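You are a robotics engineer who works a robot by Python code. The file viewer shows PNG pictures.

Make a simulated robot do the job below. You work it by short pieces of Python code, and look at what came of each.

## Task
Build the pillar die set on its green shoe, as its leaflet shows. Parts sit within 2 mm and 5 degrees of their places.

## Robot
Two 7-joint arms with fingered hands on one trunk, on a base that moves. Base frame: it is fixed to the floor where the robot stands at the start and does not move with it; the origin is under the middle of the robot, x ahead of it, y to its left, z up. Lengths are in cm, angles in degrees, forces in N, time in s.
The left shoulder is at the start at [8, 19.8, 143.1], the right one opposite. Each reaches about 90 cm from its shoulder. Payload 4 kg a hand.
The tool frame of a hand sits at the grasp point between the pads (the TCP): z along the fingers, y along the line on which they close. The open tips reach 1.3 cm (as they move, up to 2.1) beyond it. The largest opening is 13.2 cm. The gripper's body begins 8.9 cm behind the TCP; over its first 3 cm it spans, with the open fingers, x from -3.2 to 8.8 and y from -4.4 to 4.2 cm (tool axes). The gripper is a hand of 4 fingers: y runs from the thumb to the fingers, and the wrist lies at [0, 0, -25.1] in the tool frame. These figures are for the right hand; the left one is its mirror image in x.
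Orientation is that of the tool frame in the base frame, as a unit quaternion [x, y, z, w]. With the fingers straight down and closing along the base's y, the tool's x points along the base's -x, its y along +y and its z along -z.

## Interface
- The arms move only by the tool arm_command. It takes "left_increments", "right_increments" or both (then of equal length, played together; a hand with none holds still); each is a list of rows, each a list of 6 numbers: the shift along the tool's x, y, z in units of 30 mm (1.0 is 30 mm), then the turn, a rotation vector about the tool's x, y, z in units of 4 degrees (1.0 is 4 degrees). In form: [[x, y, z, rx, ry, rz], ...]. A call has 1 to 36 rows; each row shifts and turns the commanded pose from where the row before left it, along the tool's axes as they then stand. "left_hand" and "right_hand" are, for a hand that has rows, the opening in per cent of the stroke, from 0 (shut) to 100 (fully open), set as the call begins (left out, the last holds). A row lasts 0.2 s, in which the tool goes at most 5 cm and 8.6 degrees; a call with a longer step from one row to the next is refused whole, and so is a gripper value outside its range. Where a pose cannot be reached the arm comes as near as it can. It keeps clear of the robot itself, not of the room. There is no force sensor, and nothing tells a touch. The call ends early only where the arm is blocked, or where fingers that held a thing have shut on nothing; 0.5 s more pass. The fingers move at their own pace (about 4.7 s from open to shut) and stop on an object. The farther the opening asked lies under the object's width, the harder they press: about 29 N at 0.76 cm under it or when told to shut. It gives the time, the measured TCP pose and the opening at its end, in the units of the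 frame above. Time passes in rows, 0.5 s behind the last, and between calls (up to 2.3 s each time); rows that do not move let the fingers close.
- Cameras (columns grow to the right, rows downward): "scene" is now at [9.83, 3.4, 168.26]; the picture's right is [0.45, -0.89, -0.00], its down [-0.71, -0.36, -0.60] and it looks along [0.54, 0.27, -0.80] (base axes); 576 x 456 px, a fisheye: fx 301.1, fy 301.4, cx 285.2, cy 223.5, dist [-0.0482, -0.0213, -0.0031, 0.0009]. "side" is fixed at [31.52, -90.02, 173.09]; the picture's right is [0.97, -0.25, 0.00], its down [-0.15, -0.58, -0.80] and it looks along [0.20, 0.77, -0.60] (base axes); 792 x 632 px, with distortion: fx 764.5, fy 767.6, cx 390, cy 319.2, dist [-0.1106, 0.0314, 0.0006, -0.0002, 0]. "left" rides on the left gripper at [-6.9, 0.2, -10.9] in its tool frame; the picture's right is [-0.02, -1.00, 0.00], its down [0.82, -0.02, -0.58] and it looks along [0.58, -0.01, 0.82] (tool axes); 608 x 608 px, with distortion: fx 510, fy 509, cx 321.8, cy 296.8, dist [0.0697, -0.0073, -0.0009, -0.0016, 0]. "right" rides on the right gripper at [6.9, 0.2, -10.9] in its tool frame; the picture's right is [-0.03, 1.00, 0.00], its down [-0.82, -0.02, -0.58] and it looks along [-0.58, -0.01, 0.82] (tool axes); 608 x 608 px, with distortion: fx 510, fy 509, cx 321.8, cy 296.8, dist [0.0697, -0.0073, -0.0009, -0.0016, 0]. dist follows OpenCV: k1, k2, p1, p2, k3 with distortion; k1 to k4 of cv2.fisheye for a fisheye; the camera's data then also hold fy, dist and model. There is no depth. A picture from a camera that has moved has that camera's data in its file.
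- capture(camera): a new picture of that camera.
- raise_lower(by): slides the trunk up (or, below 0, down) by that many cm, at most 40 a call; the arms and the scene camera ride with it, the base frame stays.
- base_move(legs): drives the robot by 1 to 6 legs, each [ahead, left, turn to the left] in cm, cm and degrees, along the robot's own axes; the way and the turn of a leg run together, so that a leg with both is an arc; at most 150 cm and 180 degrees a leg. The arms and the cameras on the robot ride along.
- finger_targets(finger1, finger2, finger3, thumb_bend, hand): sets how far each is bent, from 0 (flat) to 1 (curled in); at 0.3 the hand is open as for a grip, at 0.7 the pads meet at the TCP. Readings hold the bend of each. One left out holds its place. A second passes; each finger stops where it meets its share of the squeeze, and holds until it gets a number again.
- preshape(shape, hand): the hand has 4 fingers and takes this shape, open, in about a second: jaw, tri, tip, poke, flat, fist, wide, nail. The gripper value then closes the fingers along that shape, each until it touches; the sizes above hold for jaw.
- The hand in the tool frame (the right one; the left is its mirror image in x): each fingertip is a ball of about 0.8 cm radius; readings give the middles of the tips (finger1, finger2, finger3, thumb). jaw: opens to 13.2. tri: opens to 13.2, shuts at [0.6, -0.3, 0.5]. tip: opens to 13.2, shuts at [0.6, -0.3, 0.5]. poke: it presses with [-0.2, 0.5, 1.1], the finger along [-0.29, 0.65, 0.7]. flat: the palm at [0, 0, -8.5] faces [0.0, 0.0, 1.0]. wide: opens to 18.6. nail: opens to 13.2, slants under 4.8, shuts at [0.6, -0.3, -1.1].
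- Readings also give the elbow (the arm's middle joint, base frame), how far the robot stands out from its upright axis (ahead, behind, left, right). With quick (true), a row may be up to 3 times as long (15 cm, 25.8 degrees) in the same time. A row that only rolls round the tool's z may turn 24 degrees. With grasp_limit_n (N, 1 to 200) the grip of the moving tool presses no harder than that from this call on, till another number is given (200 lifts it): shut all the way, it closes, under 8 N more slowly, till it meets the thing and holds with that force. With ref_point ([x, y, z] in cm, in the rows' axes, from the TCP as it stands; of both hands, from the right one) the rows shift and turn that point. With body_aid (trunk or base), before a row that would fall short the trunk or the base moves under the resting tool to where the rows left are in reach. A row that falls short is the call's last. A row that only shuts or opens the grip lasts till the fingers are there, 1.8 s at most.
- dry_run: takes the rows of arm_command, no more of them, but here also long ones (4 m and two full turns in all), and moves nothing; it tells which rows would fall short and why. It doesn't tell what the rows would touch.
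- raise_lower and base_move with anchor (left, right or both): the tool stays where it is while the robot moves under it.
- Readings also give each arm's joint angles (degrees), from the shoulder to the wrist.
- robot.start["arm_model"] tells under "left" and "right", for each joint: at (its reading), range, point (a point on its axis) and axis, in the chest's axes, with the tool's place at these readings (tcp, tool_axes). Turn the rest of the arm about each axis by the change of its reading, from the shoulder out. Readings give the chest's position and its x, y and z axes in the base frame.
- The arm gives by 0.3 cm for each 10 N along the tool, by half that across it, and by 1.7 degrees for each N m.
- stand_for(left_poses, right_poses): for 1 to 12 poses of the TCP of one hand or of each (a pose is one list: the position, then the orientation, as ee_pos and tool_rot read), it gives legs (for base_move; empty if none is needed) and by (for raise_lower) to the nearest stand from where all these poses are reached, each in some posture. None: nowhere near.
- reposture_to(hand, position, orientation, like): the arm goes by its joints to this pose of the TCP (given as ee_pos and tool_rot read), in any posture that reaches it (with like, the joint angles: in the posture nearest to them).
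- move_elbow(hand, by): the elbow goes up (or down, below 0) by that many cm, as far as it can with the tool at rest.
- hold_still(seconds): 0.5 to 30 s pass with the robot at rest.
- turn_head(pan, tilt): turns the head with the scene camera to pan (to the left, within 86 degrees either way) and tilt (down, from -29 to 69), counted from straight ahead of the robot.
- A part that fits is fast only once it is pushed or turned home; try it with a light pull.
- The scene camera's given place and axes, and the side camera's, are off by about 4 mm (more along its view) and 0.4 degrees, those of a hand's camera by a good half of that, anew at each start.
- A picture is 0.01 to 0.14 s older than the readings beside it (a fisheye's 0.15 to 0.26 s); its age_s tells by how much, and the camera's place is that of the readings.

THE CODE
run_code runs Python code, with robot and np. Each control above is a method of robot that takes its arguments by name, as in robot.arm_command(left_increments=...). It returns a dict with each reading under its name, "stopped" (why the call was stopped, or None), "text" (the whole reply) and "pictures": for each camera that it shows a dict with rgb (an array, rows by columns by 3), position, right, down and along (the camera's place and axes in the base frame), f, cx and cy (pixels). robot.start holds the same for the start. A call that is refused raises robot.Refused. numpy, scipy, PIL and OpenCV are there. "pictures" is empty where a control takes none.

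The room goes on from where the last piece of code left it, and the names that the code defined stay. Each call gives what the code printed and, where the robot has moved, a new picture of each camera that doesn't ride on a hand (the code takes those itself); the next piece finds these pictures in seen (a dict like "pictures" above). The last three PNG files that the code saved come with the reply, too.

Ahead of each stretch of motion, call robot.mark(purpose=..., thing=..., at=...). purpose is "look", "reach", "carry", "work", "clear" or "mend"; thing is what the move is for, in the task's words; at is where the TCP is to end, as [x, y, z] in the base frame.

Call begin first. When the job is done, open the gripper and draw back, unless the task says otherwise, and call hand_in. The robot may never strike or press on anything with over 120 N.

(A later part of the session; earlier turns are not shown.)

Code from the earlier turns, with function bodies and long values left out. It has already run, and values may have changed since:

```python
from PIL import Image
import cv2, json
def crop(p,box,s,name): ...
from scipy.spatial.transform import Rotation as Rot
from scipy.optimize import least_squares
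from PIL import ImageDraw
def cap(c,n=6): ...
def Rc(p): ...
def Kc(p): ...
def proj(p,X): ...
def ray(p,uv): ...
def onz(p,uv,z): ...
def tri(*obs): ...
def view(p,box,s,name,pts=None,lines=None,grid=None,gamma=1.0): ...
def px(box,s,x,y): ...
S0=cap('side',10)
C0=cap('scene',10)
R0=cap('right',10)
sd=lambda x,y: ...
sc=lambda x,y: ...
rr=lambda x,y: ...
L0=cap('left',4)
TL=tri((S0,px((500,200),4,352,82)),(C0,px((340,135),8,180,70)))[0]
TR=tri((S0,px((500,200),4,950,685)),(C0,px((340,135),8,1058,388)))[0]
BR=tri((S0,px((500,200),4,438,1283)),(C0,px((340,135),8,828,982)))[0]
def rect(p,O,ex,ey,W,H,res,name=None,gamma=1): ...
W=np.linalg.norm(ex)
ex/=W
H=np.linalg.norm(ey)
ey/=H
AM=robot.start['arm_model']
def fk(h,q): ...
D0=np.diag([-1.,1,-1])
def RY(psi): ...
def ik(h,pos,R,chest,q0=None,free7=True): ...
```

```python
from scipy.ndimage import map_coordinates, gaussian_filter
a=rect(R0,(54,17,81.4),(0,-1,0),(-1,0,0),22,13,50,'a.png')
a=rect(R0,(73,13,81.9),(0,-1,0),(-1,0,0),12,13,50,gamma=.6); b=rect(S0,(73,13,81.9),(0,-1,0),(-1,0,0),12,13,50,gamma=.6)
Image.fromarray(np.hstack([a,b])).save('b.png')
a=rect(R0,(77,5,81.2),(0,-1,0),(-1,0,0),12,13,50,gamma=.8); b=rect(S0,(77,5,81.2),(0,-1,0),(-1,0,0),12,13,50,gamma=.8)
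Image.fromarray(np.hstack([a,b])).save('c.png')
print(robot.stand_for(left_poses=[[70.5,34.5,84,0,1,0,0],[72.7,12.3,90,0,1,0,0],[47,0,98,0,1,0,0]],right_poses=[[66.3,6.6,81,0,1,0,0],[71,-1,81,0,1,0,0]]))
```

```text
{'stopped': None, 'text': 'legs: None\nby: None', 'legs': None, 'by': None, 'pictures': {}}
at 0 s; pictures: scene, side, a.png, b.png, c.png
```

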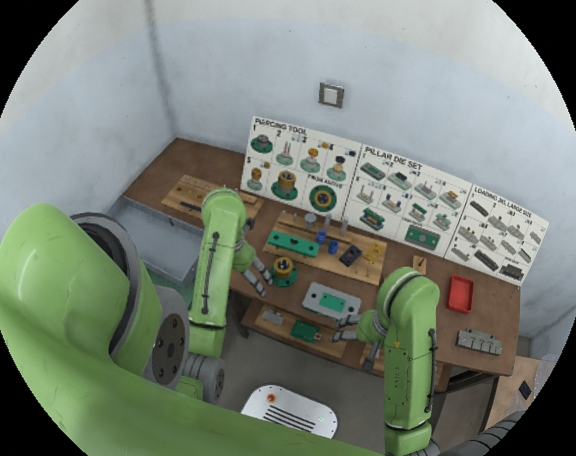

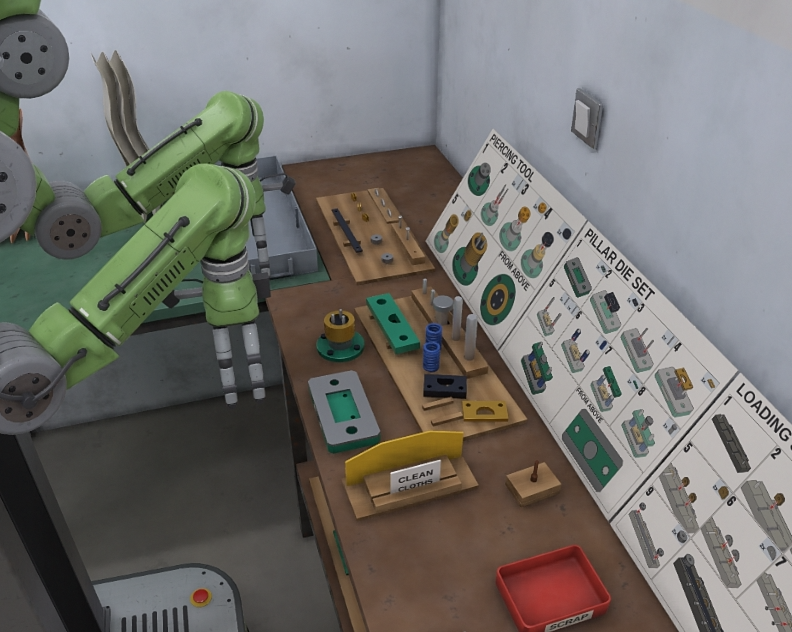

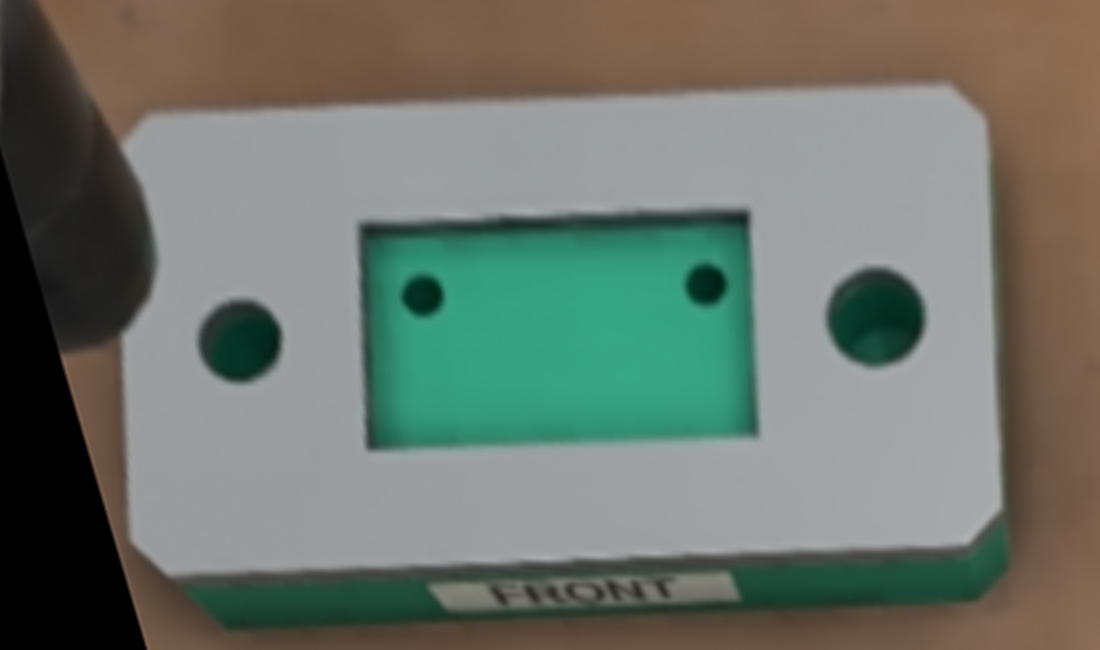

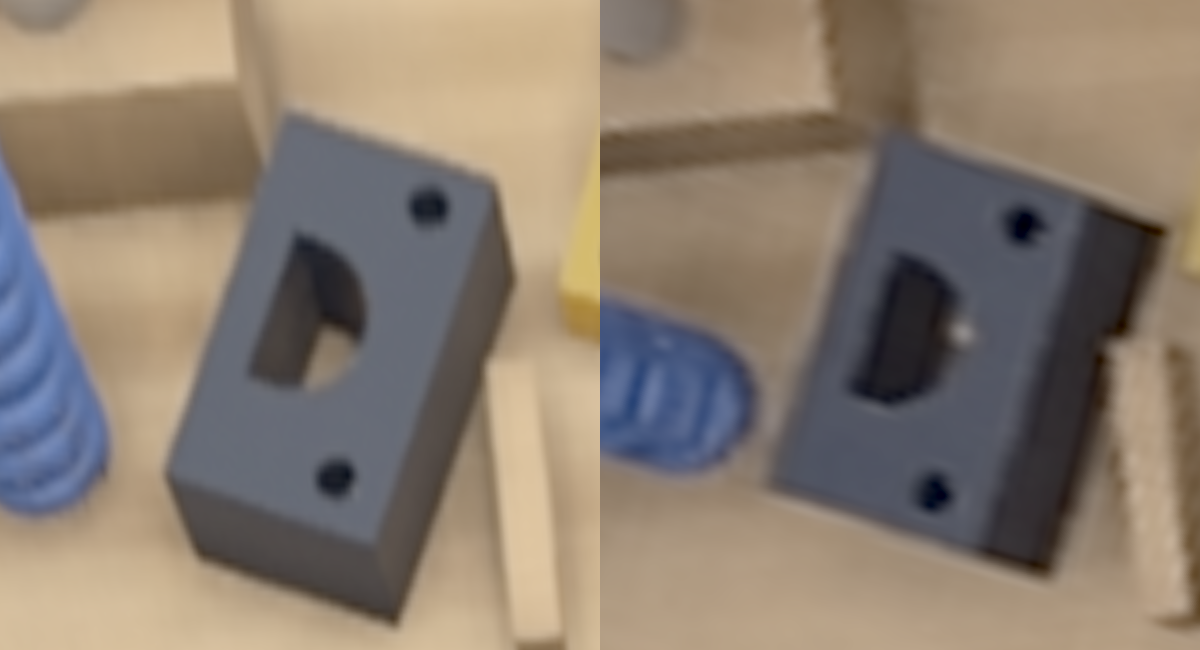

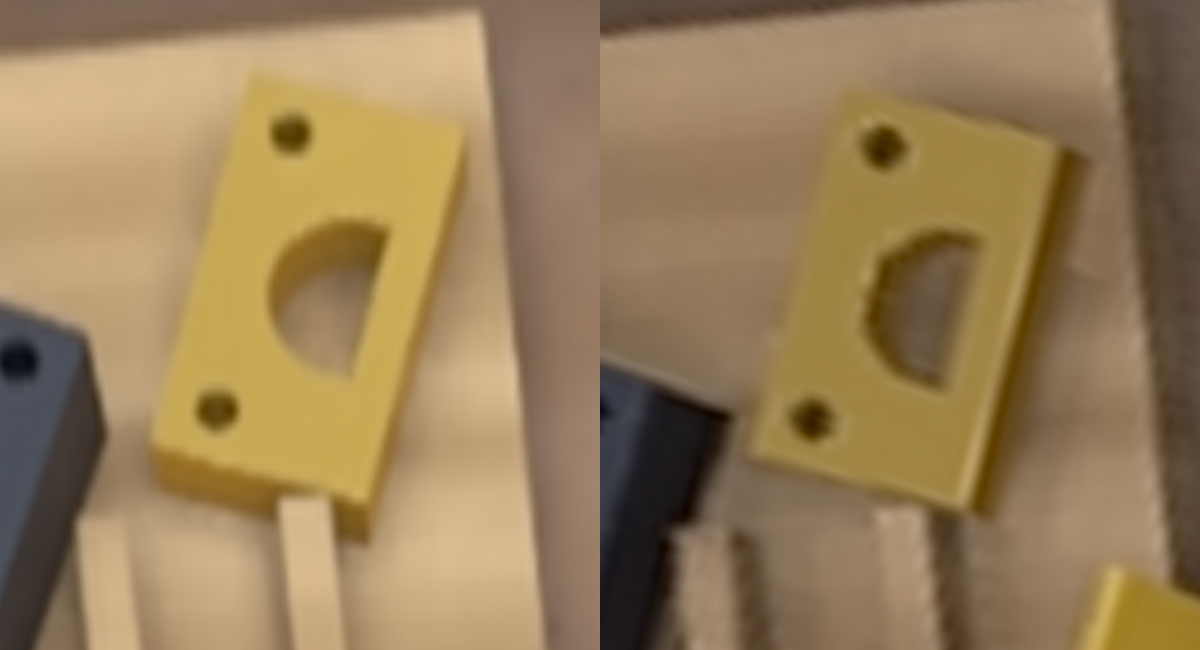

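```python
for i in range(2):
    r=robot.capture(camera='right'); print(r['text'][:1500])
LIB=r'''
V={}; PR={}   # values, priors (mean, sigma)
def par(n,v,s=1.0): V[n]=float(v); PR[n]=(float(v),s)
PICS={}; OBJ={}; OBS={}
for c,st,sr in [('right',.25,.25),('left',.25,.25),('side',.5,.4),('scene',.5,.4)]:
    for i in range(6): par(f'{c}.c{i}',0,st if i<3 else sr)
    par(f'{c}.f',0,.003)
def addpic(n,p,cam,st=.03,sr=.04):
    p['cam']=cam; p['name']=n; PICS[n]=p; p['R']=Rc(p)
    p['sm']=np.stack([gaussian_filter(p['fl'][:,:,k],.6) for k in range(3)],-1)
    for i in range(6): par(f'{n}.p{i}',0,(st if i<3 else sr) if cam!='side' else 1e-4)
    return p
def cpic(n):
    p=PICS[n]; c=p['cam']
    d=np.array([V[f'{c}.c{i}']+V[f'{n}.p{i}'] for i in range(6)])
    R=cv2.Rodrigues(np.radians(d[3:]))[0]@p['R']; k=1+V[f'{c}.f']
    q=dict(p); q.update(position=p['position']+d[:3]@p['R'],right=R[0],down=R[1],along=R[2],f=p['f']*k,fy=p['fy']*k); return q
def addobj(n,shape,pose,sig=(1,1,1,10,1e-3,1e-3),held=None):
    # held: name of the picture whose world frame the pose is given in; the thing rides with that camera
    OBJ[n]=dict(shape=shape,held=held)
    for k,v,s in zip('xyzaij',list(pose)+[0]*(6-len(pose)),sig): par(f'{n}.{k}',v,s)
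def opose(n,pic=None):
    t=np.array([V[f'{n}.{k}'] for k in 'xyz']); a=np.radians(V[f'{n}.a'])
    R=cv2.Rodrigues(np.radians([V[f'{n}.i'],V[f'{n}.j'],0.]))[0]@np.array([[np.cos(a),-np.sin(a),0],[np.sin(a),np.cos(a),0],[0,0,1]])
    h=OBJ[n]['held']
    if h and pic and pic!=h and PICS[pic]['cam']==PICS[h]['cam']:
        A=cpic(h); B=cpic(pic); M=Rc(B).T@Rc(A); t=B['position']+M@(t-A['position']); R=M@R
    return t,R
def seg(A,B,n=12,m=.1):
    s=np.linspace(m,1-m,n)[:,None]; return np.array(A,float)*(1-s)+np.array(B,float)*s
def arc(c,r,a0=0,a1=360,n=24):
    a=np.radians(np.linspace(a0,a1,n,endpoint=(a1-a0)<360)); return np.array(c,float)+r*np.c_[np.cos(a),np.sin(a),0*a]
def rectf(F,nm,hx,hy,z=0,m=.1,cx=0):
    F[nm+'B']=seg((cx+hx,-hy,z),(cx+hx,hy,z),16,m); F[nm+'F']=seg((cx-hx,-hy,z),(cx-hx,hy,z),16,m)
    F[nm+'L']=seg((cx-hx,hy,z),(cx+hx,hy,z),10,m); F[nm+'R']=seg((cx-hx,-hy,z),(cx+hx,-hy,z),10,m)
def sil(F,nm,c,r,z0,z1,n=14,o=(0,0)):
    d=np.array([c[0]-o[0],c[1]-o[1]]); L=np.hypot(*d); a=np.arctan2(d[1],d[0]); b=np.arccos(min(r/L,1))
    for s,k in((1,'1'),(-1,'2')):
        x,y=o[0]+r*np.cos(a+s*b),o[1]+r*np.sin(a+s*b); F[nm+k]=seg((x,y,z0),(x,y,z1),n,0)
    return np.degrees(a)
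def dee(F,k,z=0):
    r=V[k+'.Dr']; cx=V[k+'.Dx']; fx=V[k+'.Df']; a=np.degrees(np.arccos((fx-cx)/r)); w=r*np.sin(np.radians(a))
    F['Da']=arc((cx,0,z),r,-a+8,a-8,20); F['Df']=seg((fx,-w,z),(fx,w,z),10)
def shapeF(k,c):
    F={}; g=lambda s:V[k+'.'+s]
    if k=='SH':
        rectf(F,'o',g('hx'),g('hy'),m=.12); rectf(F,'p',g('px'),g('py'))
        F['hL']=arc((0,V['pil.y'],0),g('rL')); F['hR']=arc((0,-V['pil.y'],0),g('rR'))
        F['dL']=arc((V['dw.x'],V['dw.y'],-g('d')),g('rd'),n=16); F['dR']=arc((V['dw.x'],-V['dw.y'],-g('d')),g('rd'),n=16)
    elif k in('DI','ST'):
        rectf(F,'o',g('hx'),g('hy')); rectf(F,'b',g('hx'),g('hy'),-g('h')); dee(F,k)
        F['dL']=arc((V['dw.x'],V['dw.y'],0),g('rd'),n=16); F['dR']=arc((V['dw.x'],-V['dw.y'],0),g('rd'),n=16)
    elif k=='TP':
        rectf(F,'o',g('hx'),g('hy')); rectf(F,'b',g('hx'),g('hy'),-g('h')); dee(F,k)
        F['hL']=arc((0,V['pil.y'],0),g('rL')); F['hR']=arc((0,-V['pil.y'],0),g('rR'))
    else: F=XSH[k](k,c)
    return F
XSH={}
def feats(n,pic,cp=None):
    cp=cp or cpic(pic); t,R=opose(n,pic); F=shapeF(OBJ[n]['shape'],R.T@(cp['position']-t))
    ks=list(F); q=proj(cp,np.vstack([F[k] for k in ks])@R.T+t); out={}; i=0
    for k in ks: out[k]=q[i:i+len(F[k])]; i+=len(F[k])
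    return out
def inpoly(q,polys): return np.array([any(cv2.pointPolygonTest(np.array(pl,np.float32),(float(a),float(b)),False)>=0 for pl in polys) for a,b in q])
USE={}
def use(pic,n,names,mask=()): USE[(pic,n)]=(names.split(),mask)
def detect(pic,n,w=4,thr=3):
    names,mask=USE[(pic,n)]; p=PICS[pic]; Fq=feats(n,pic); H,W=p['sm'].shape[:2]; o={}
    for k in names:
        q=Fq[k]; tg=np.gradient(q,axis=0); nr=np.c_[-tg[:,1],tg[:,0]]; nr/=np.linalg.norm(nr,axis=1)[:,None]+1e-9
        s=np.arange(-w-1,w+1.01,.25); pts=q[:,None,:]+s[None,:,None]*nr[:,None,:]
        I=cv2.remap(p['sm'].astype(np.float32),pts[...,0].astype(np.float32),pts[...,1].astype(np.float32),cv2.INTER_CUBIC)
        G=np.linalg.norm(I[:,6:]-I[:,:-6],axis=2)/1.5; ss=s[3:-3]
        j=(G*np.exp(-.5*(ss/w)**2)).argmax(1); idx=[];E=[]
        bad=inpoly(q,list(mask)+list(p.get('mask',[])))
        for i in range(len(q)):
            if bad[i] or not(w<q[i,0]<W-1-w and w<q[i,1]<H-1-w): continue
            m=j[i]
            while 0<m<len(ss)-1 and max(G[i,m-1],G[i,m+1])>G[i,m]: m+=1 if G[i,m+1]>G[i,m-1] else -1
            if m in(0,len(ss)-1) or G[i,m]<thr: continue
            a,b,c=G[i,m-1:m+2]; d=.5*(a-c)/(a-2*b+c-1e-9); idx.append(i); E.append(q[i]+(ss[m]+.25*d)*nr[i])
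        if idx: o[k]=(np.array(idx),np.array(E),nr[idx])
    OBS[(pic,n)]=o
def resid(key):
    pic,n=key; Fq=feats(n,pic)
    return np.concatenate([((Fq[k][i]-E)*N).sum(1) for k,(i,E,N) in OBS[key].items()]+[np.zeros(0)])
def deps(key):
    pic,n=key; pre=[pic,PICS[pic]['cam'],n,OBJ[n]['shape']]+([OBJ[n]['held']] if OBJ[n]['held'] else [])+(['pil','dw'] if OBJ[n]['shape'] in('SH','DI','ST','TP') else [])
    return [v for v in V if v.split('.')[0] in pre and PR[v][1]>2e-3]
SIG={}
def solve(keys=None,free=None,it=4,sp=.8):
    keys=list(OBS) if keys is None else keys
    dp={k:[v for v in deps(k) if free is None or v.split('.')[0] in free or v in free] for k in keys}
    names=sorted({v for k in keys for v in dp[k]}); ix={v:i for i,v in enumerate(names)}
    for _ in range(it):
        A=np.diag([1/PR[v][1]**2 for v in names]); b=np.array([(PR[v][0]-V[v])/PR[v][1]**2 for v in names])
        for k in keys:
            r=resid(k)
            if not len(r) or not dp[k]: continue
            w=1/(1+(r/.7)**2)/sp**2; J=[]
            for v in dp[k]:
                V[v]+=1e-4; J.append((resid(k)-r)/1e-4); V[v]-=1e-4
            J=np.array(J); ii=[ix[v] for v in dp[k]]; A[np.ix_(ii,ii)]+=(J*w)@J.T; b[ii]-=(J*w)@r
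        d=np.linalg.solve(A,b)
        for v,x in zip(names,d): V[v]+=x
    C=np.linalg.inv(A)
    for v in names: SIG[v]=C[ix[v],ix[v]]**.5
def fit(keys,ws=(6,3,2),free=None,glob=False,it=4):
    for w in ws:
        for k in keys: detect(*k,w=w)
        solve(None if glob else keys,free,it)
    for k in keys: r=resid(k); print(k,len(r),'med %.2f'%np.median(abs(r)),'out',int((abs(r)>1).sum()))
def show(*pre):
    for p in pre: print(p,' '.join('%s=%.3f(%.2f)'%(v.split('.')[1],V[v],SIG.get(v,0)) for v in V if v.split('.')[0]==p))
def over(pic,objs,box,s,name,gamma=.8,allf=False,grid=None,pts3=None):
    L=[];Pt=[]
    for n in objs:
        Fq=feats(n,pic); ks=USE[(pic,n)][0] if (pic,n) in USE and not allf else list(Fq)
        L+=[Fq[k] for k in ks]
        if (pic,n) in OBS: Pt+=[e for k,(i,E,N) in OBS[(pic,n)].items() for e in E]
    view(PICS[pic],box,s,name,lines=L,gamma=gamma,grid=grid,pts=None if pts3 is None else proj(cpic(pic),pts3))
    im=Image.open(name); d=ImageDraw.Draw(im)
    for e in Pt:
        x,y=(e[0]-box[0]+.5)*s,(e[1]-box[1]+.5)*s; d.ellipse([x-1.5,y-1.5,x+1.5,y+1.5],fill=(0,255,255))
    im.save(name)
def W(n,x,pic=None):
    t,R=opose(n,pic); return np.array(x,float)@R.T+t
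'''
exec(LIB)
for k,v in {'SH.hx':4.65,'SH.hy':8.7,'SH.px':2.27,'SH.py':3.9,'SH.rL':.84,'SH.rR':.99,'SH.rd':.42,'SH.d':.4,'pil.y':6.36,'dw.x':1.13,'dw.y':2.85,
  'DI.hx':2.2,'DI.hy':3.83,'DI.h':1.6,'DI.rd':.42,'DI.Dr':1.6,'DI.Dx':-.2,'DI.Df':-.8,'ST.hx':2.2,'ST.hy':3.83,'ST.h':.8,'ST.rd':.42,'ST.Dr':1.6,'ST.Dx':-.2,'ST.Df':-.8}.items(): par(k,v,.3)
for k in('DI','ST'): par(k+'.Dx',-.6,.3); par(k+'.Df',-1.15,.3)
addpic('S0',S0,'side'); addpic('R0',R0,'right'); addpic('C0',C0,'scene')
R0['mask']=[[(570,300),(580,270),(608,265),(608,608),(570,608)]]
addobj('shoe','SH',(47.4,5.85,81.4,2.2)); addobj('die0','DI',(66.4,6.5,81.9,-109.1)); addobj('st0','ST',(71.2,-1.1,81.2,75.3))
for p in('S0','R0','C0'):
    use(p,'shoe','oB oF oL oR pB pF pL pR hL hR dL dR' if p!='C0' else 'oB oL pB pF pL pR hL hR dL dR')
    use(p,'die0','oF oL dL dR bB'+(' oR bR oB Da Df' if p=='R0' else ' oB oR Da Df' if p=='S0' else '')) 
    use(p,'st0','dL dR oB oF oL oR')
use('R0','die0','oF oL oR oB bR bB dL dR Da Df'); use('C0','die0','oB oL bR dL dR'); use('R0','st0','dL dR oB oF oL oR bL Da Df'); del USE[('C0','st0')]
fit(list(USE),ws=(2.5,2,1.5))
show('shoe','die0','st0','SH','DI','ST','pil','dw','right','side')
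over('R0',['shoe','die0','st0'],(330,190,608,520),4,'a.png'); over('S0',['shoe','die0','st0'],(300,360,520,460),6,'b.png')
```

```text
taken
taken
('S0', 'shoe') 184 med 0.11 out 0
('S0', 'die0') 130 med 0.14 out 1
('S0', 'st0') 82 med 0.16 out 1
('R0', 'shoe') 178 med 0.14 out 0
('R0', 'die0') 139 med 0.11 out 0
('R0', 'st0') 122 med 0.15 out 2
('C0', 'shoe') 157 med 0.19 out 1
('C0', 'die0') 62 med 0.33 out 3
shoe x=47.152(0.26) y=5.746(0.25) z=81.814(0.31) a=2.292(0.21) i=0.000(0.00) j=0.000(0.00)
die0 x=65.961(0.31) y=6.355(0.28) z=82.239(0.31) a=-108.752(0.33) i=0.000(0.00) j=0.000(0.00)
st0 x=70.873(0.32) y=-1.071(0.27) z=81.389(0.32) a=75.051(0.36) i=0.000(0.00) j=0.000(0.00)
SH hx=4.537(0.03) hy=8.579(0.05) px=2.241(0.02) py=3.855(0.03) rL=0.801(0.01) rR=0.952(0.01) rd=0.395(0.01) d=0.492(0.03)
DI hx=2.210(0.02) hy=3.810(0.03) h=1.541(0.03) rd=0.384(0.02) Dr=1.515(0.04) Dx=-0.828(0.05) Df=-1.234(0.03)
ST hx=2.218(0.02) hy=3.823(0.03) h=0.762(0.05) rd=0.390(0.02) Dr=1.549(0.05) Dx=-0.777(0.07) Df=-1.276(0.03)
pil y=6.256(0.04)
dw x=1.109(0.02) y=2.824(0.02)
right c0=0.069(0.21) c1=0.067(0.21) c2=0.175(0.21) c3=-0.060(0.16) c4=-0.050(0.19) c5=0.084(0.17) f=0.001(0.00)
side c0=-0.067(0.40) c1=0.033(0.40) c2=-0.187(0.44) c3=-0.098(0.17) c4=0.031(0.19) c5=-0.163(0.18) f=-0.001(0.00)
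at 0 s; pictures: a.png, b.png
```

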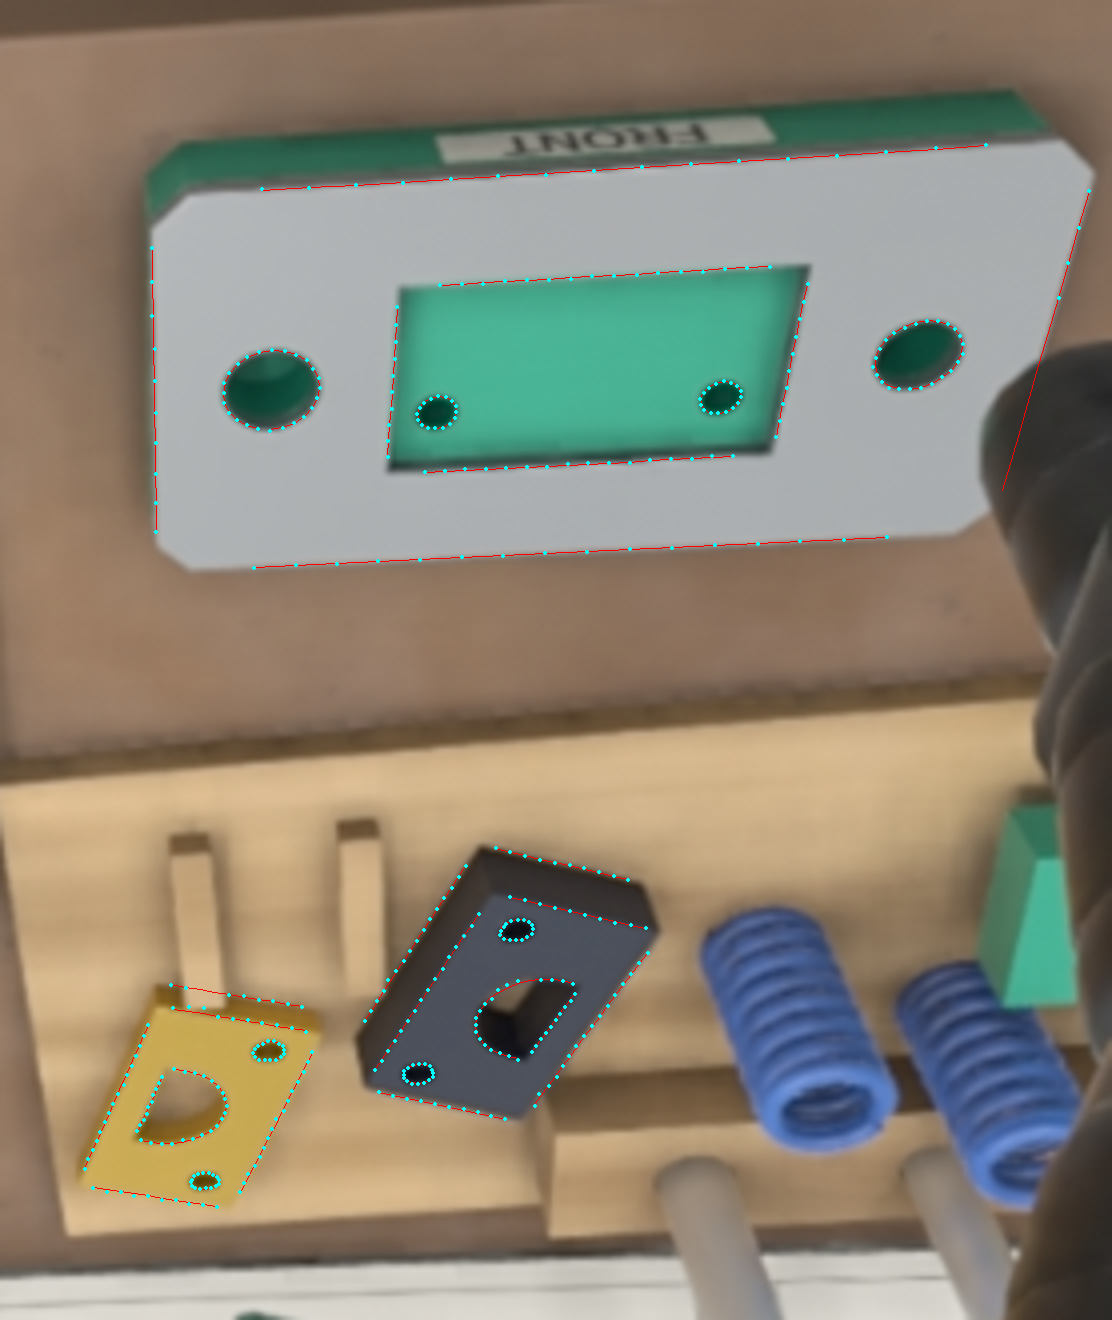

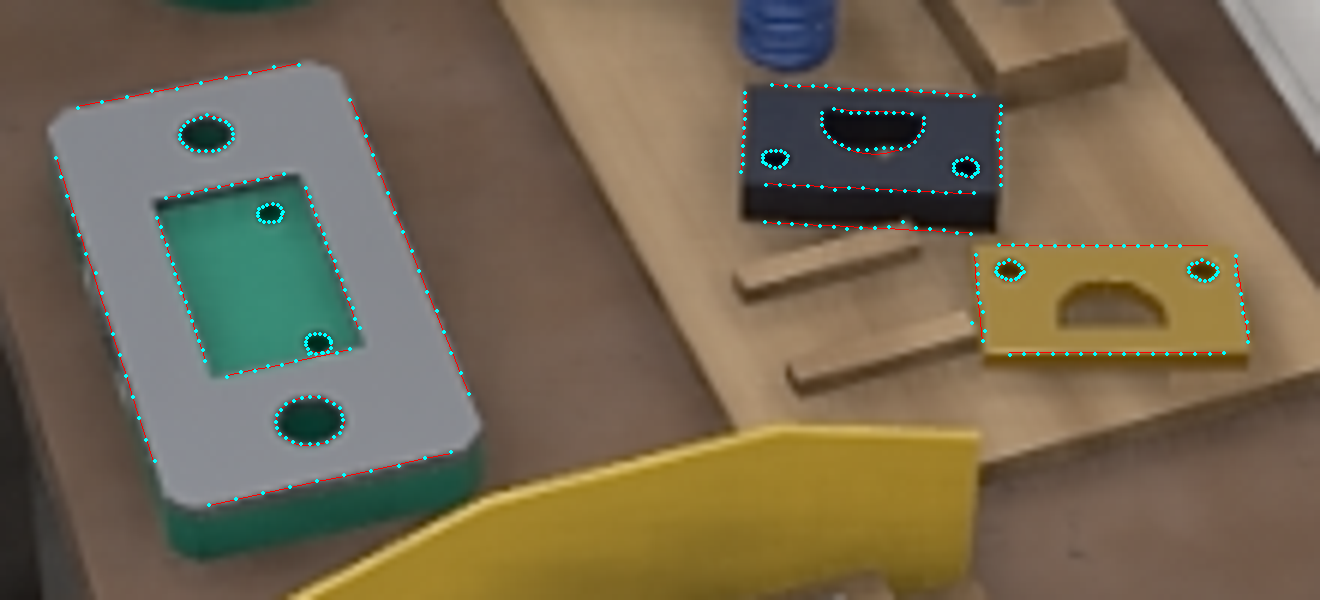

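```python
print('shelf front',onz(cpic('R0'),[(300,70),(500,55)],22.5),'slat end',onz(cpic('R0'),[(421,438),(380,440)],81.3))
def qR(q): return Rot.from_quat(q).as_matrix()
CMD={h:[np.array(robot.start[h+'_ee_pos'],float),RY(0)] for h in('left','right')}
LAST=robot.start
def path(h,wps,v=3.5,w=7.8,rad=3.0,n=None,ease=True):
    P=[CMD[h][0]]+[np.array(p,float) for p,_ in wps]; Rs=[CMD[h][1]]+[(RY(r) if np.isscalar(r) else r) for _,r in wps]
    def at(u):
        i=min(int(u),len(P)-2); f=u-i
        return P[i]*(1-f)+P[i+1]*f, Rs[i]@Rot.from_rotvec(f*Rot.from_matrix(Rs[i].T@Rs[i+1]).as_rotvec()).as_matrix()
    L=[np.linalg.norm(P[i+1]-P[i])+1e-9 for i in range(len(P)-1)]
    D=[]
    for u in np.linspace(0,len(P)-1,100*(len(P)-1)+1):
        p,R=at(u); k=int(round(u))
        if 0<k<len(P)-1 and rad>0:
            a=min(rad/L[k-1],.49); b=min(rad/L[k],.49)
            if k-a<u<k+b:
                t=.5*(u-k+a)/a if u<k else .5+.5*(u-k)/b
                p=(1-t)**2*at(k-a)[0]+2*t*(1-t)*P[k]+t*t*at(k+b)[0]
        D.append((p,R))
    c=np.r_[0,np.cumsum([max(np.linalg.norm(D[i+1][0]-D[i][0])/v,np.degrees(Rot.from_matrix(D[i][1].T@D[i+1][1]).magnitude())/w)+1e-9 for i in range(len(D)-1)])]
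    def prof(N):
        s=np.ones(N)
        if ease and N>=5: s[0]=.4; s[1]=.8; s[-1]=.3; s[-2]=.7
        return s
    N=n or 1
    while prof(N).sum()<c[-1]-1e-4: N+=1
    ts=np.cumsum(prof(N))/prof(N).sum()*c[-1]; out=[]
    for t in ts:
        x=np.interp(t,c,np.arange(len(c))); i=min(int(x),len(D)-2); f=x-i
        out.append((D[i][0]*(1-f)+D[i+1][0]*f, D[i][1]@Rot.from_rotvec(f*Rot.from_matrix(D[i][1].T@D[i+1][1]).as_rotvec()).as_matrix()))
    return out
def torows(h,poses):
    p,R=CMD[h]; rows=[]
    for p2,R2 in poses:
        rows.append([float(x) for x in np.r_[R.T@(p2-p)/3,np.degrees(Rot.from_matrix(R.T@R2).as_rotvec())/4]]); p,R=p2,R2
    return rows
LOG=[]
def report(r,hs=('left',)):
    global LAST; LAST=r
    for h in hs:
        p=np.array(r[h+'_ee_pos']); R=qR(r[h+'_tool_rot'])
        print(h,'t',r['time_s'],'pos',p,'meas-cmd',p-CMD[h][0],'rot',np.degrees(Rot.from_matrix(R@CMD[h][1].T).as_rotvec()),'gap',r[h+'_finger_gap'],'stop',r['stopped'])
        print('   q',r[h+'_joint angles'],'chest',r['chest position'],'tips',r[h+'_fingertips'])
def go(wps=None,hand=None,right=None,rhand=None,lim=None,hold=0,**kw):
    a={}; ps={}
    if wps is not None: ps['left']=path('left',wps,**kw) if wps else [tuple(CMD['left'])]
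    if right is not None:
        ps['right']=path('right',right,n=len(ps['left']) if 'left' in ps else None)
    N=max(len(x) for x in ps.values())+hold
    for h in ps:
        ps[h]+= [ps[h][-1]]*(N-len(ps[h])); a[h+'_increments']=torows(h,ps[h])
    if hand is not None: a['left_hand']=hand
    if rhand is not None: a['right_hand']=rhand
    if lim is not None: a['grasp_limit_n']=lim
    r=robot.arm_command(**a)
    for h in ps: CMD[h]=list(ps[h][-1])
    print('rows',N); report(r,list(ps))
    if r['stopped']: print(r['text'])
    return r
ch=np.array([13,0,135.])
for h,n,p,psi in [('right','park',(31,-13,96),40),('right','park',(33,-14,96),45),('left','st',(70.9,-1.1,81.9),-15),('left','die',(66,6.4,82),-109),('left','shoe',(47.15,5.75,83),2.3),('left','shoe',(47.15,5.75,90),2.3),('left','shoeL',(47,12,99),-88),('left','shoeR',(47.4,-.5,99),-88)]:
    q,e=ik(h,np.array(p),RY(psi),ch); print(h,n,psi,q.round(0),round(e,2))
```

```text
shelf front [[ 43.24 -10.05  22.5 ]
 [ 42.02  22.97  22.5 ]] slat end [[66.34  3.06 81.3 ]
 [66.58 -1.07 81.3 ]]
right park 40 [-34. -66.  49. 133. 113. 156.  17.] 0.0
right park 45 [-26. -66.  53. 129. 112. 157.   3.] 0.0
left st -15 [ -23.   32.   17.   37.   33. -105.  131.] 0.0
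left die -109 [ -16.   11.   27.   58.   40. -118.   37.] 0.0
left shoe 2.3 [ -28.  -35.   53.   82.   43. -124.  164.] 0.0
left shoe 2.3 [ -28.  -41.   67.   82.   54. -139.  174.] 0.0
left shoeL -88 [ -16.  -54.   87.   85.   74. -164.   93.] 0.0
left shoeR -88 [ -37.  -37.   85.   70.   74. -164.  114.] 0.0
at 0 s; pictures: none, as the robot has not moved
```

```python
ch=np.array([14,0,137.])
for h,n,p,psi in [('right','park',(33,-14,91),52),('right','park',(32,-12,90),48),('left','st',(70.9,-1.1,81.9),-15),('left','shoeR',(47.4,-.5,97),-88)]:
    q,e=ik(h,np.array(p),RY(psi),ch); print(h,n,psi,q.round(0),round(e,2))
robot.mark(purpose='reach',thing='die block',at=[66,6.4,82])
r=robot.base_move(legs=[[14,0,0]]); print(r['text'])
```

```text
right park 52 [-28. -66.  45. 123. 134. 128.  20.] 0.0
right park 48 [-38. -66.  45. 121. 136. 125.  36.] 0.0
left st -15 [ -23.   31.   16.   37.   31. -101.  129.] 0.0
left shoeR -88 [ -38.  -32.   67.   82.   73. -163.  114.] 0.0
time_s: 2.7
left_ee_pos: [49.81, 28.67, 100.66]
left_tool_rot: [0.0, 1.0, 0.001, 0.0]
left_finger_gap: 13.17
left_shape: jaw
left_bend: [0.3, 0.3, 0.3, 0.3]
left_fingertips: [[-1.87, 7.36, 0.49], [1.87, 7.4, 0.47], [1.81, -7.41, 0.56], [-1.85, -7.49, 0.52]]
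left_joint angles: [17.9, -38.9, 64.6, 89.7, 65.8, -154.8, 137.9]
left_elbow: [21.75, 19.56, 116.11]
right_ee_pos: [45.15, -6.22, 104.83]
right_tool_rot: [0.001, 1.0, 0.0, -0.001]
right_finger_gap: 13.19
right_shape: jaw
right_bend: [0.3, 0.3, 0.3, 0.3]
right_fingertips: [[1.73, 7.38, 0.51], [-1.78, 7.41, 0.54], [-1.8, -7.4, 0.51], [1.84, -7.44, 0.49]]
right_joint angles: [-30.6, -53.0, 82.2, 87.1, 111.3, 157.9, 51.9]
right_elbow: [19.86, -20.78, 119.95]
trunk travel left (down, up): [-83.7, 0.3]
robot x, y, heading: [14.13, 0.13, -0.1]
stands out: [45.4, 27.5, 37.1, 34.4]
chest position: [14.16, 0.01, 142.59]
chest axes: [[1.0, -0.0013, -0.002], [0.0013, 1.0, -0.0003], [0.002, 0.0003, 1.0]]
head pan, tilt: [26.6, 53.0]
at 3 s; pictures: scene, side
```

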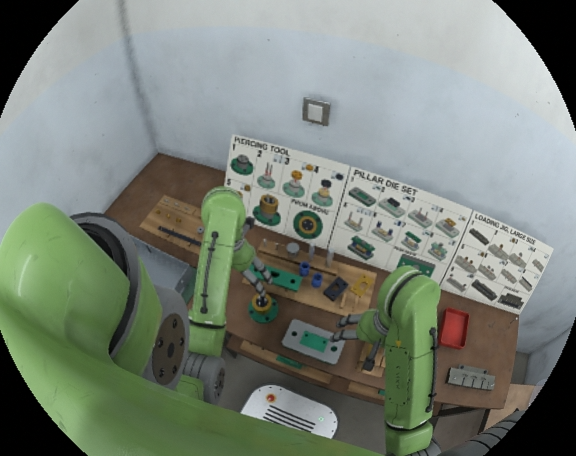

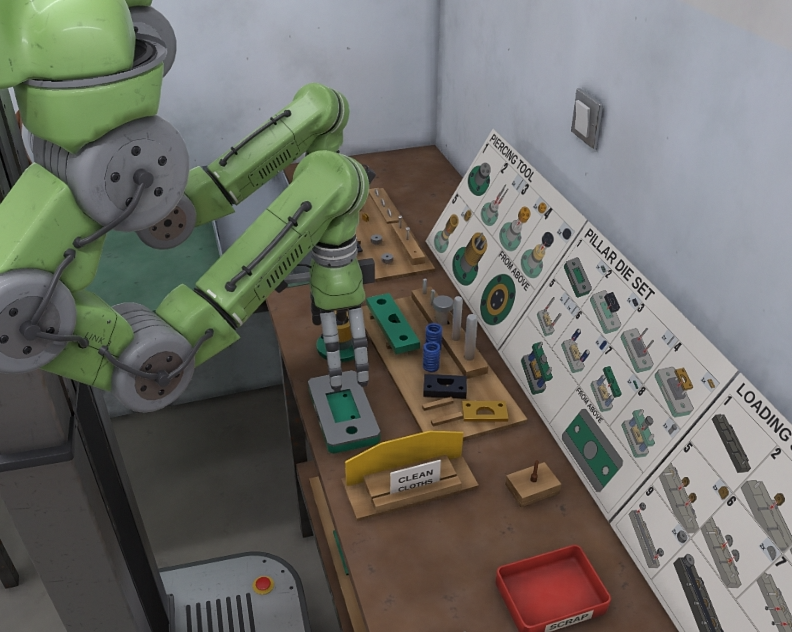

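```python
READ={}
def snap(n,cam,k=5):
    p=addpic(n,cap(cam,k),cam); READ[n]=LAST
    if cam in('left','right'):
        R=qR(LAST[cam+'_tool_rot']); p['cmd']=(CMD[cam][0].copy(),CMD[cam][1].copy())
        print(n,'cam in tool',R.T@(p['position']-LAST[cam+'_ee_pos']),np.array2string((p['R']@R).ravel(),precision=4))
    return p
CMD['left'][0]+=[14,0,0]; CMD['right'][0]+=[14,-.15,0]
report(r,('left','right'))
R1=snap('R1','right'); L1=snap('L1','left'); C1=snap('C1','scene')
Image.fromarray(R1['rgb'][::-1,::-1]).resize((1216,1216),Image.BICUBIC).save('a.png')
view(L1,(0,0,608,608),1.5,'b.png')
```

```text
left t 2.7 pos [ 49.81  28.67 100.66] meas-cmd [ 0.02 -0.03 -0.06] rot [0.11 0.   0.  ] gap 13.17 stop None
   q [17.9, -38.9, 64.6, 89.7, 65.8, -154.8, 137.9] chest [14.16, 0.01, 142.59] tips [[-1.87, 7.36, 0.49], [1.87, 7.4, 0.47], [1.81, -7.41, 0.56], [-1.85, -7.49, 0.52]]
right t 2.7 pos [ 45.15  -6.22 104.83] meas-cmd [-0.01 -0.07 -0.06] rot [ 0.    0.11 -0.11] gap 13.19 stop None
   q [-30.6, -53.0, 82.2, 87.1, 111.3, 157.9, 51.9] chest [14.16, 0.01, 142.59] tips [[1.73, 7.38, 0.51], [-1.78, 7.41, 0.54], [-1.8, -7.4, 0.51], [1.84, -7.44, 0.49]]
R1 cam in tool [  6.76   0.23 -10.87] [-0.0262  0.9997  0.0019 -0.8165 -0.0203 -0.577  -0.5768 -0.0167  0.8167]
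L1 cam in tool [ -6.91   0.19 -10.96] [-0.0238 -0.9997 -0.0021  0.8152 -0.0182 -0.5789  0.5787 -0.0155  0.8154]
at 3 s; pictures: a.png, b.png
```

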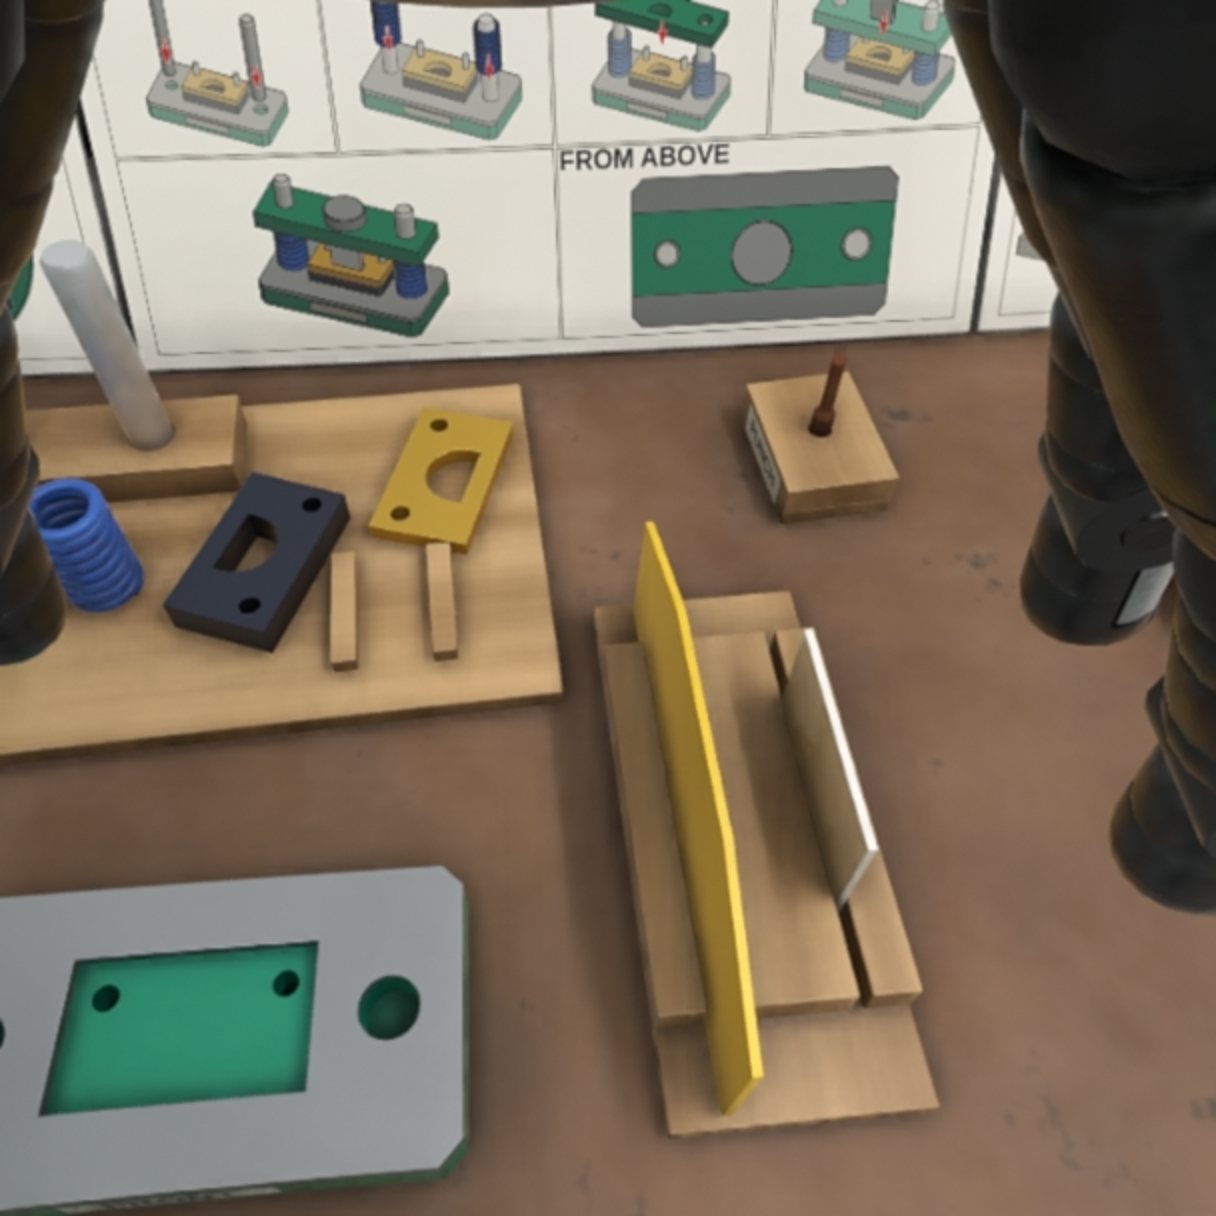

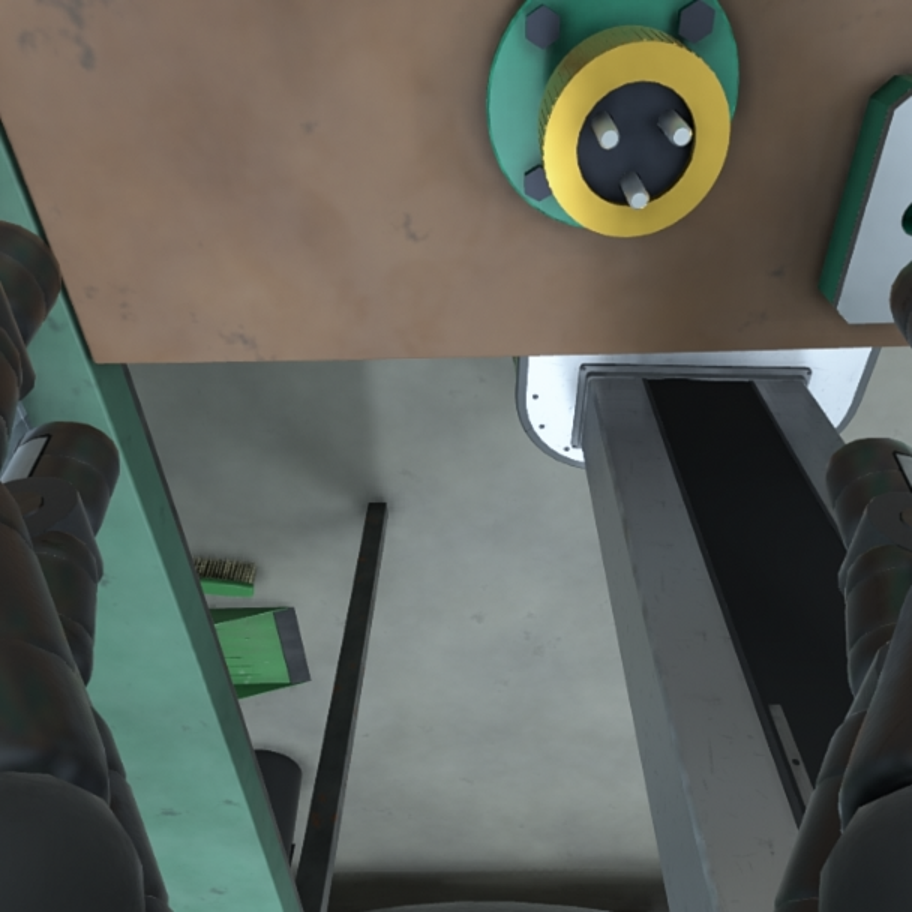

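```python
R1['mask']=[[(570,300),(580,270),(608,265),(608,608),(570,608)]]
use('R1','shoe','oB oF oR pB pF pL pR hR dL dR'); use('R1','die0','oF oL oR oB bR bB dL dR Da Df'); use('R1','st0','dL dR oB oF oL oR Da Df')
fit([k for k in USE if k[0]=='R1'],ws=(4,2,1.5),glob=True,it=2)
show('shoe','die0','st0','right','R0','R1')
r=robot.raise_lower(by=-5)
for h in CMD: CMD[h][0]=CMD[h][0]+[0,0,-5]
report(r,('left','right'))
d=W('die0',[0,0,0])
wl=[((d[0],d[1],89.5),V['die0.a'])]; wr=[((33,-14,93),52)]
pl=path('left',wl); pr=path('right',wr,n=len(pl))
print(robot.dry_run(left_increments=torows('left',pl),right_increments=torows('right',pr))['text'])
```

```text
('R1', 'shoe') 147 med 0.15 out 0
('R1', 'die0') 139 med 0.11 out 0
('R1', 'st0') 114 med 0.14 out 1
shoe x=47.235(0.23) y=5.837(0.23) z=81.702(0.24) a=2.362(0.16) i=0.000(0.00) j=0.000(0.00)
die0 x=66.115(0.26) y=6.475(0.25) z=82.138(0.26) a=-108.696(0.23) i=0.000(0.00) j=0.000(0.00)
st0 x=71.063(0.26) y=-0.965(0.24) z=81.289(0.27) a=75.184(0.25) i=0.000(0.00) j=0.000(0.00)
right c0=0.068(0.21) c1=0.032(0.21) c2=0.211(0.21) c3=-0.021(0.13) c4=-0.116(0.16) c5=0.157(0.14) f=0.001(0.00)
R0 p0=0.010(0.03) p1=0.012(0.03) p2=0.001(0.03) p3=0.019(0.03) p4=-0.000(0.03) p5=-0.011(0.03)
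R1 p0=-0.009(0.03) p1=-0.011(0.03) p2=0.002(0.03) p3=-0.019(0.04) p4=-0.003(0.04) p5=0.015(0.03)
left t 3.9 pos [49.57 28.73 95.72] meas-cmd [-0.22  0.03  0.  ] rot [0. 0. 0.] gap 13.17 stop None
   q [17.9, -38.3, 63.3, 90.3, 65.6, -154.5, 137.7] chest [13.94, -0.03, 137.93] tips [[-1.87, 7.36, 0.49], [1.87, 7.4, 0.47], [1.81, -7.41, 0.56], [-1.85, -7.49, 0.52]]
right t 3.9 pos [44.99 -6.17 99.84] meas-cmd [-0.17 -0.02 -0.05] rot [ 0.    0.   -0.11] gap 13.19 stop None
   q [-30.6, -52.4, 81.2, 87.5, 111.5, 157.7, 52.1] chest [13.94, -0.03, 137.93] tips [[1.73, 7.38, 0.51], [-1.78, 7.41, 0.54], [-1.8, -7.4, 0.51], [1.84, -7.44, 0.49]]
every row is in reach
left fingertips at the last pose, as now bent (base frame): [[72.3, 2.4, 89.0], [73.5, 5.8, 89.0], [59.5, 10.5, 89.0], [58.3, 7.1, 89.0]]
right fingertips at the last pose, as now bent (base frame): [[25.8, -10.8, 92.4], [28.1, -8.0, 92.4], [39.7, -17.1, 92.4], [37.5, -20.0, 92.4]]
at 4 s; pictures: scene, side
```

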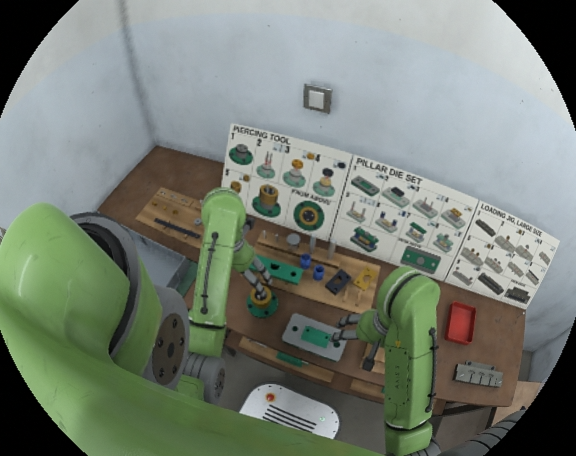

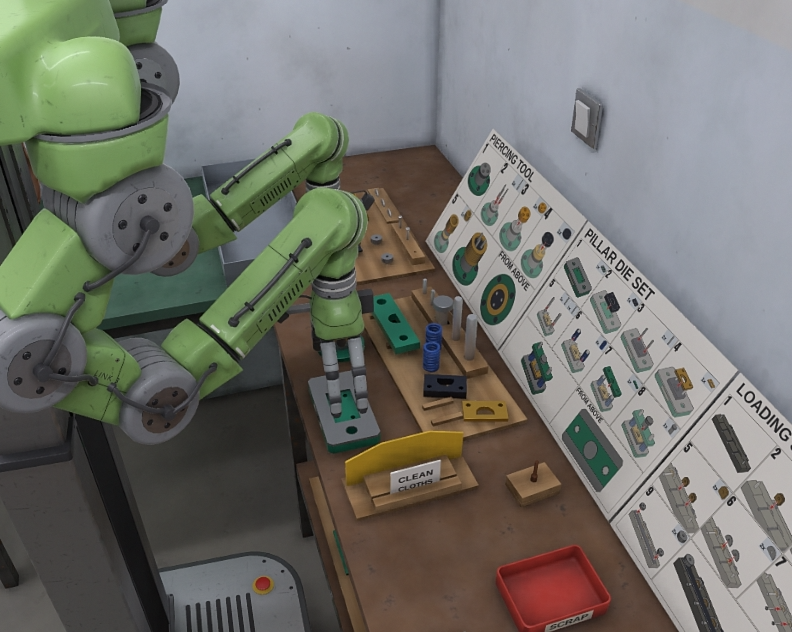

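```python
CMD['left'][0][0]-=.1; CMD['right'][0][0]-=.1
r=go([((60,11,92.5),-80),((d[0],d[1],88.5),V['die0.a'])],hand=70,right=wr,rad=6)
L2=snap('L2','left'); R2=snap('R2','right')
over('L2',['die0','st0'],(0,0,608,608),2,'a.png'); over('R2',['shoe'],(0,0,608,608),2,'b.png')
```

```text
rows 16
left t 8.1 pos [65.95  6.38 88.36] meas-cmd [-0.16 -0.09 -0.14] rot [0.35 0.11 0.05] gap 9.19 stop None
   q [-16.8, 7.0, 32.6, 64.0, 47.2, -130.6, 45.6] chest [13.9, -0.06, 137.38] tips [[-1.81, 5.5, 0.5], [1.83, 5.41, 0.5], [1.8, -5.4, 0.5], [-1.83, -5.4, 0.6]]
right t 8.1 pos [ 32.82 -13.84  93.02] meas-cmd [-0.18  0.16  0.02] rot [ 0.    0.   -0.15] gap 13.19 stop None
   q [-28.7, -67.6, 47.3, 125.0, 131.5, 132.1, 18.4] chest [13.9, -0.06, 137.38] tips [[1.73, 7.38, 0.51], [-1.78, 7.41, 0.54], [-1.8, -7.4, 0.51], [1.84, -7.44, 0.49]]
L2 cam in tool [ -6.93   0.13 -10.99] [-0.0243 -0.9997 -0.0019  0.8171 -0.0188 -0.5761  0.5759 -0.0156  0.8173]
R2 cam in tool [  6.87   0.24 -10.85] [-0.0266  0.9996  0.0015 -0.8166 -0.0209 -0.5768 -0.5766 -0.0166  0.8169]
at 8 s; pictures: scene, side, a.png, b.png
```

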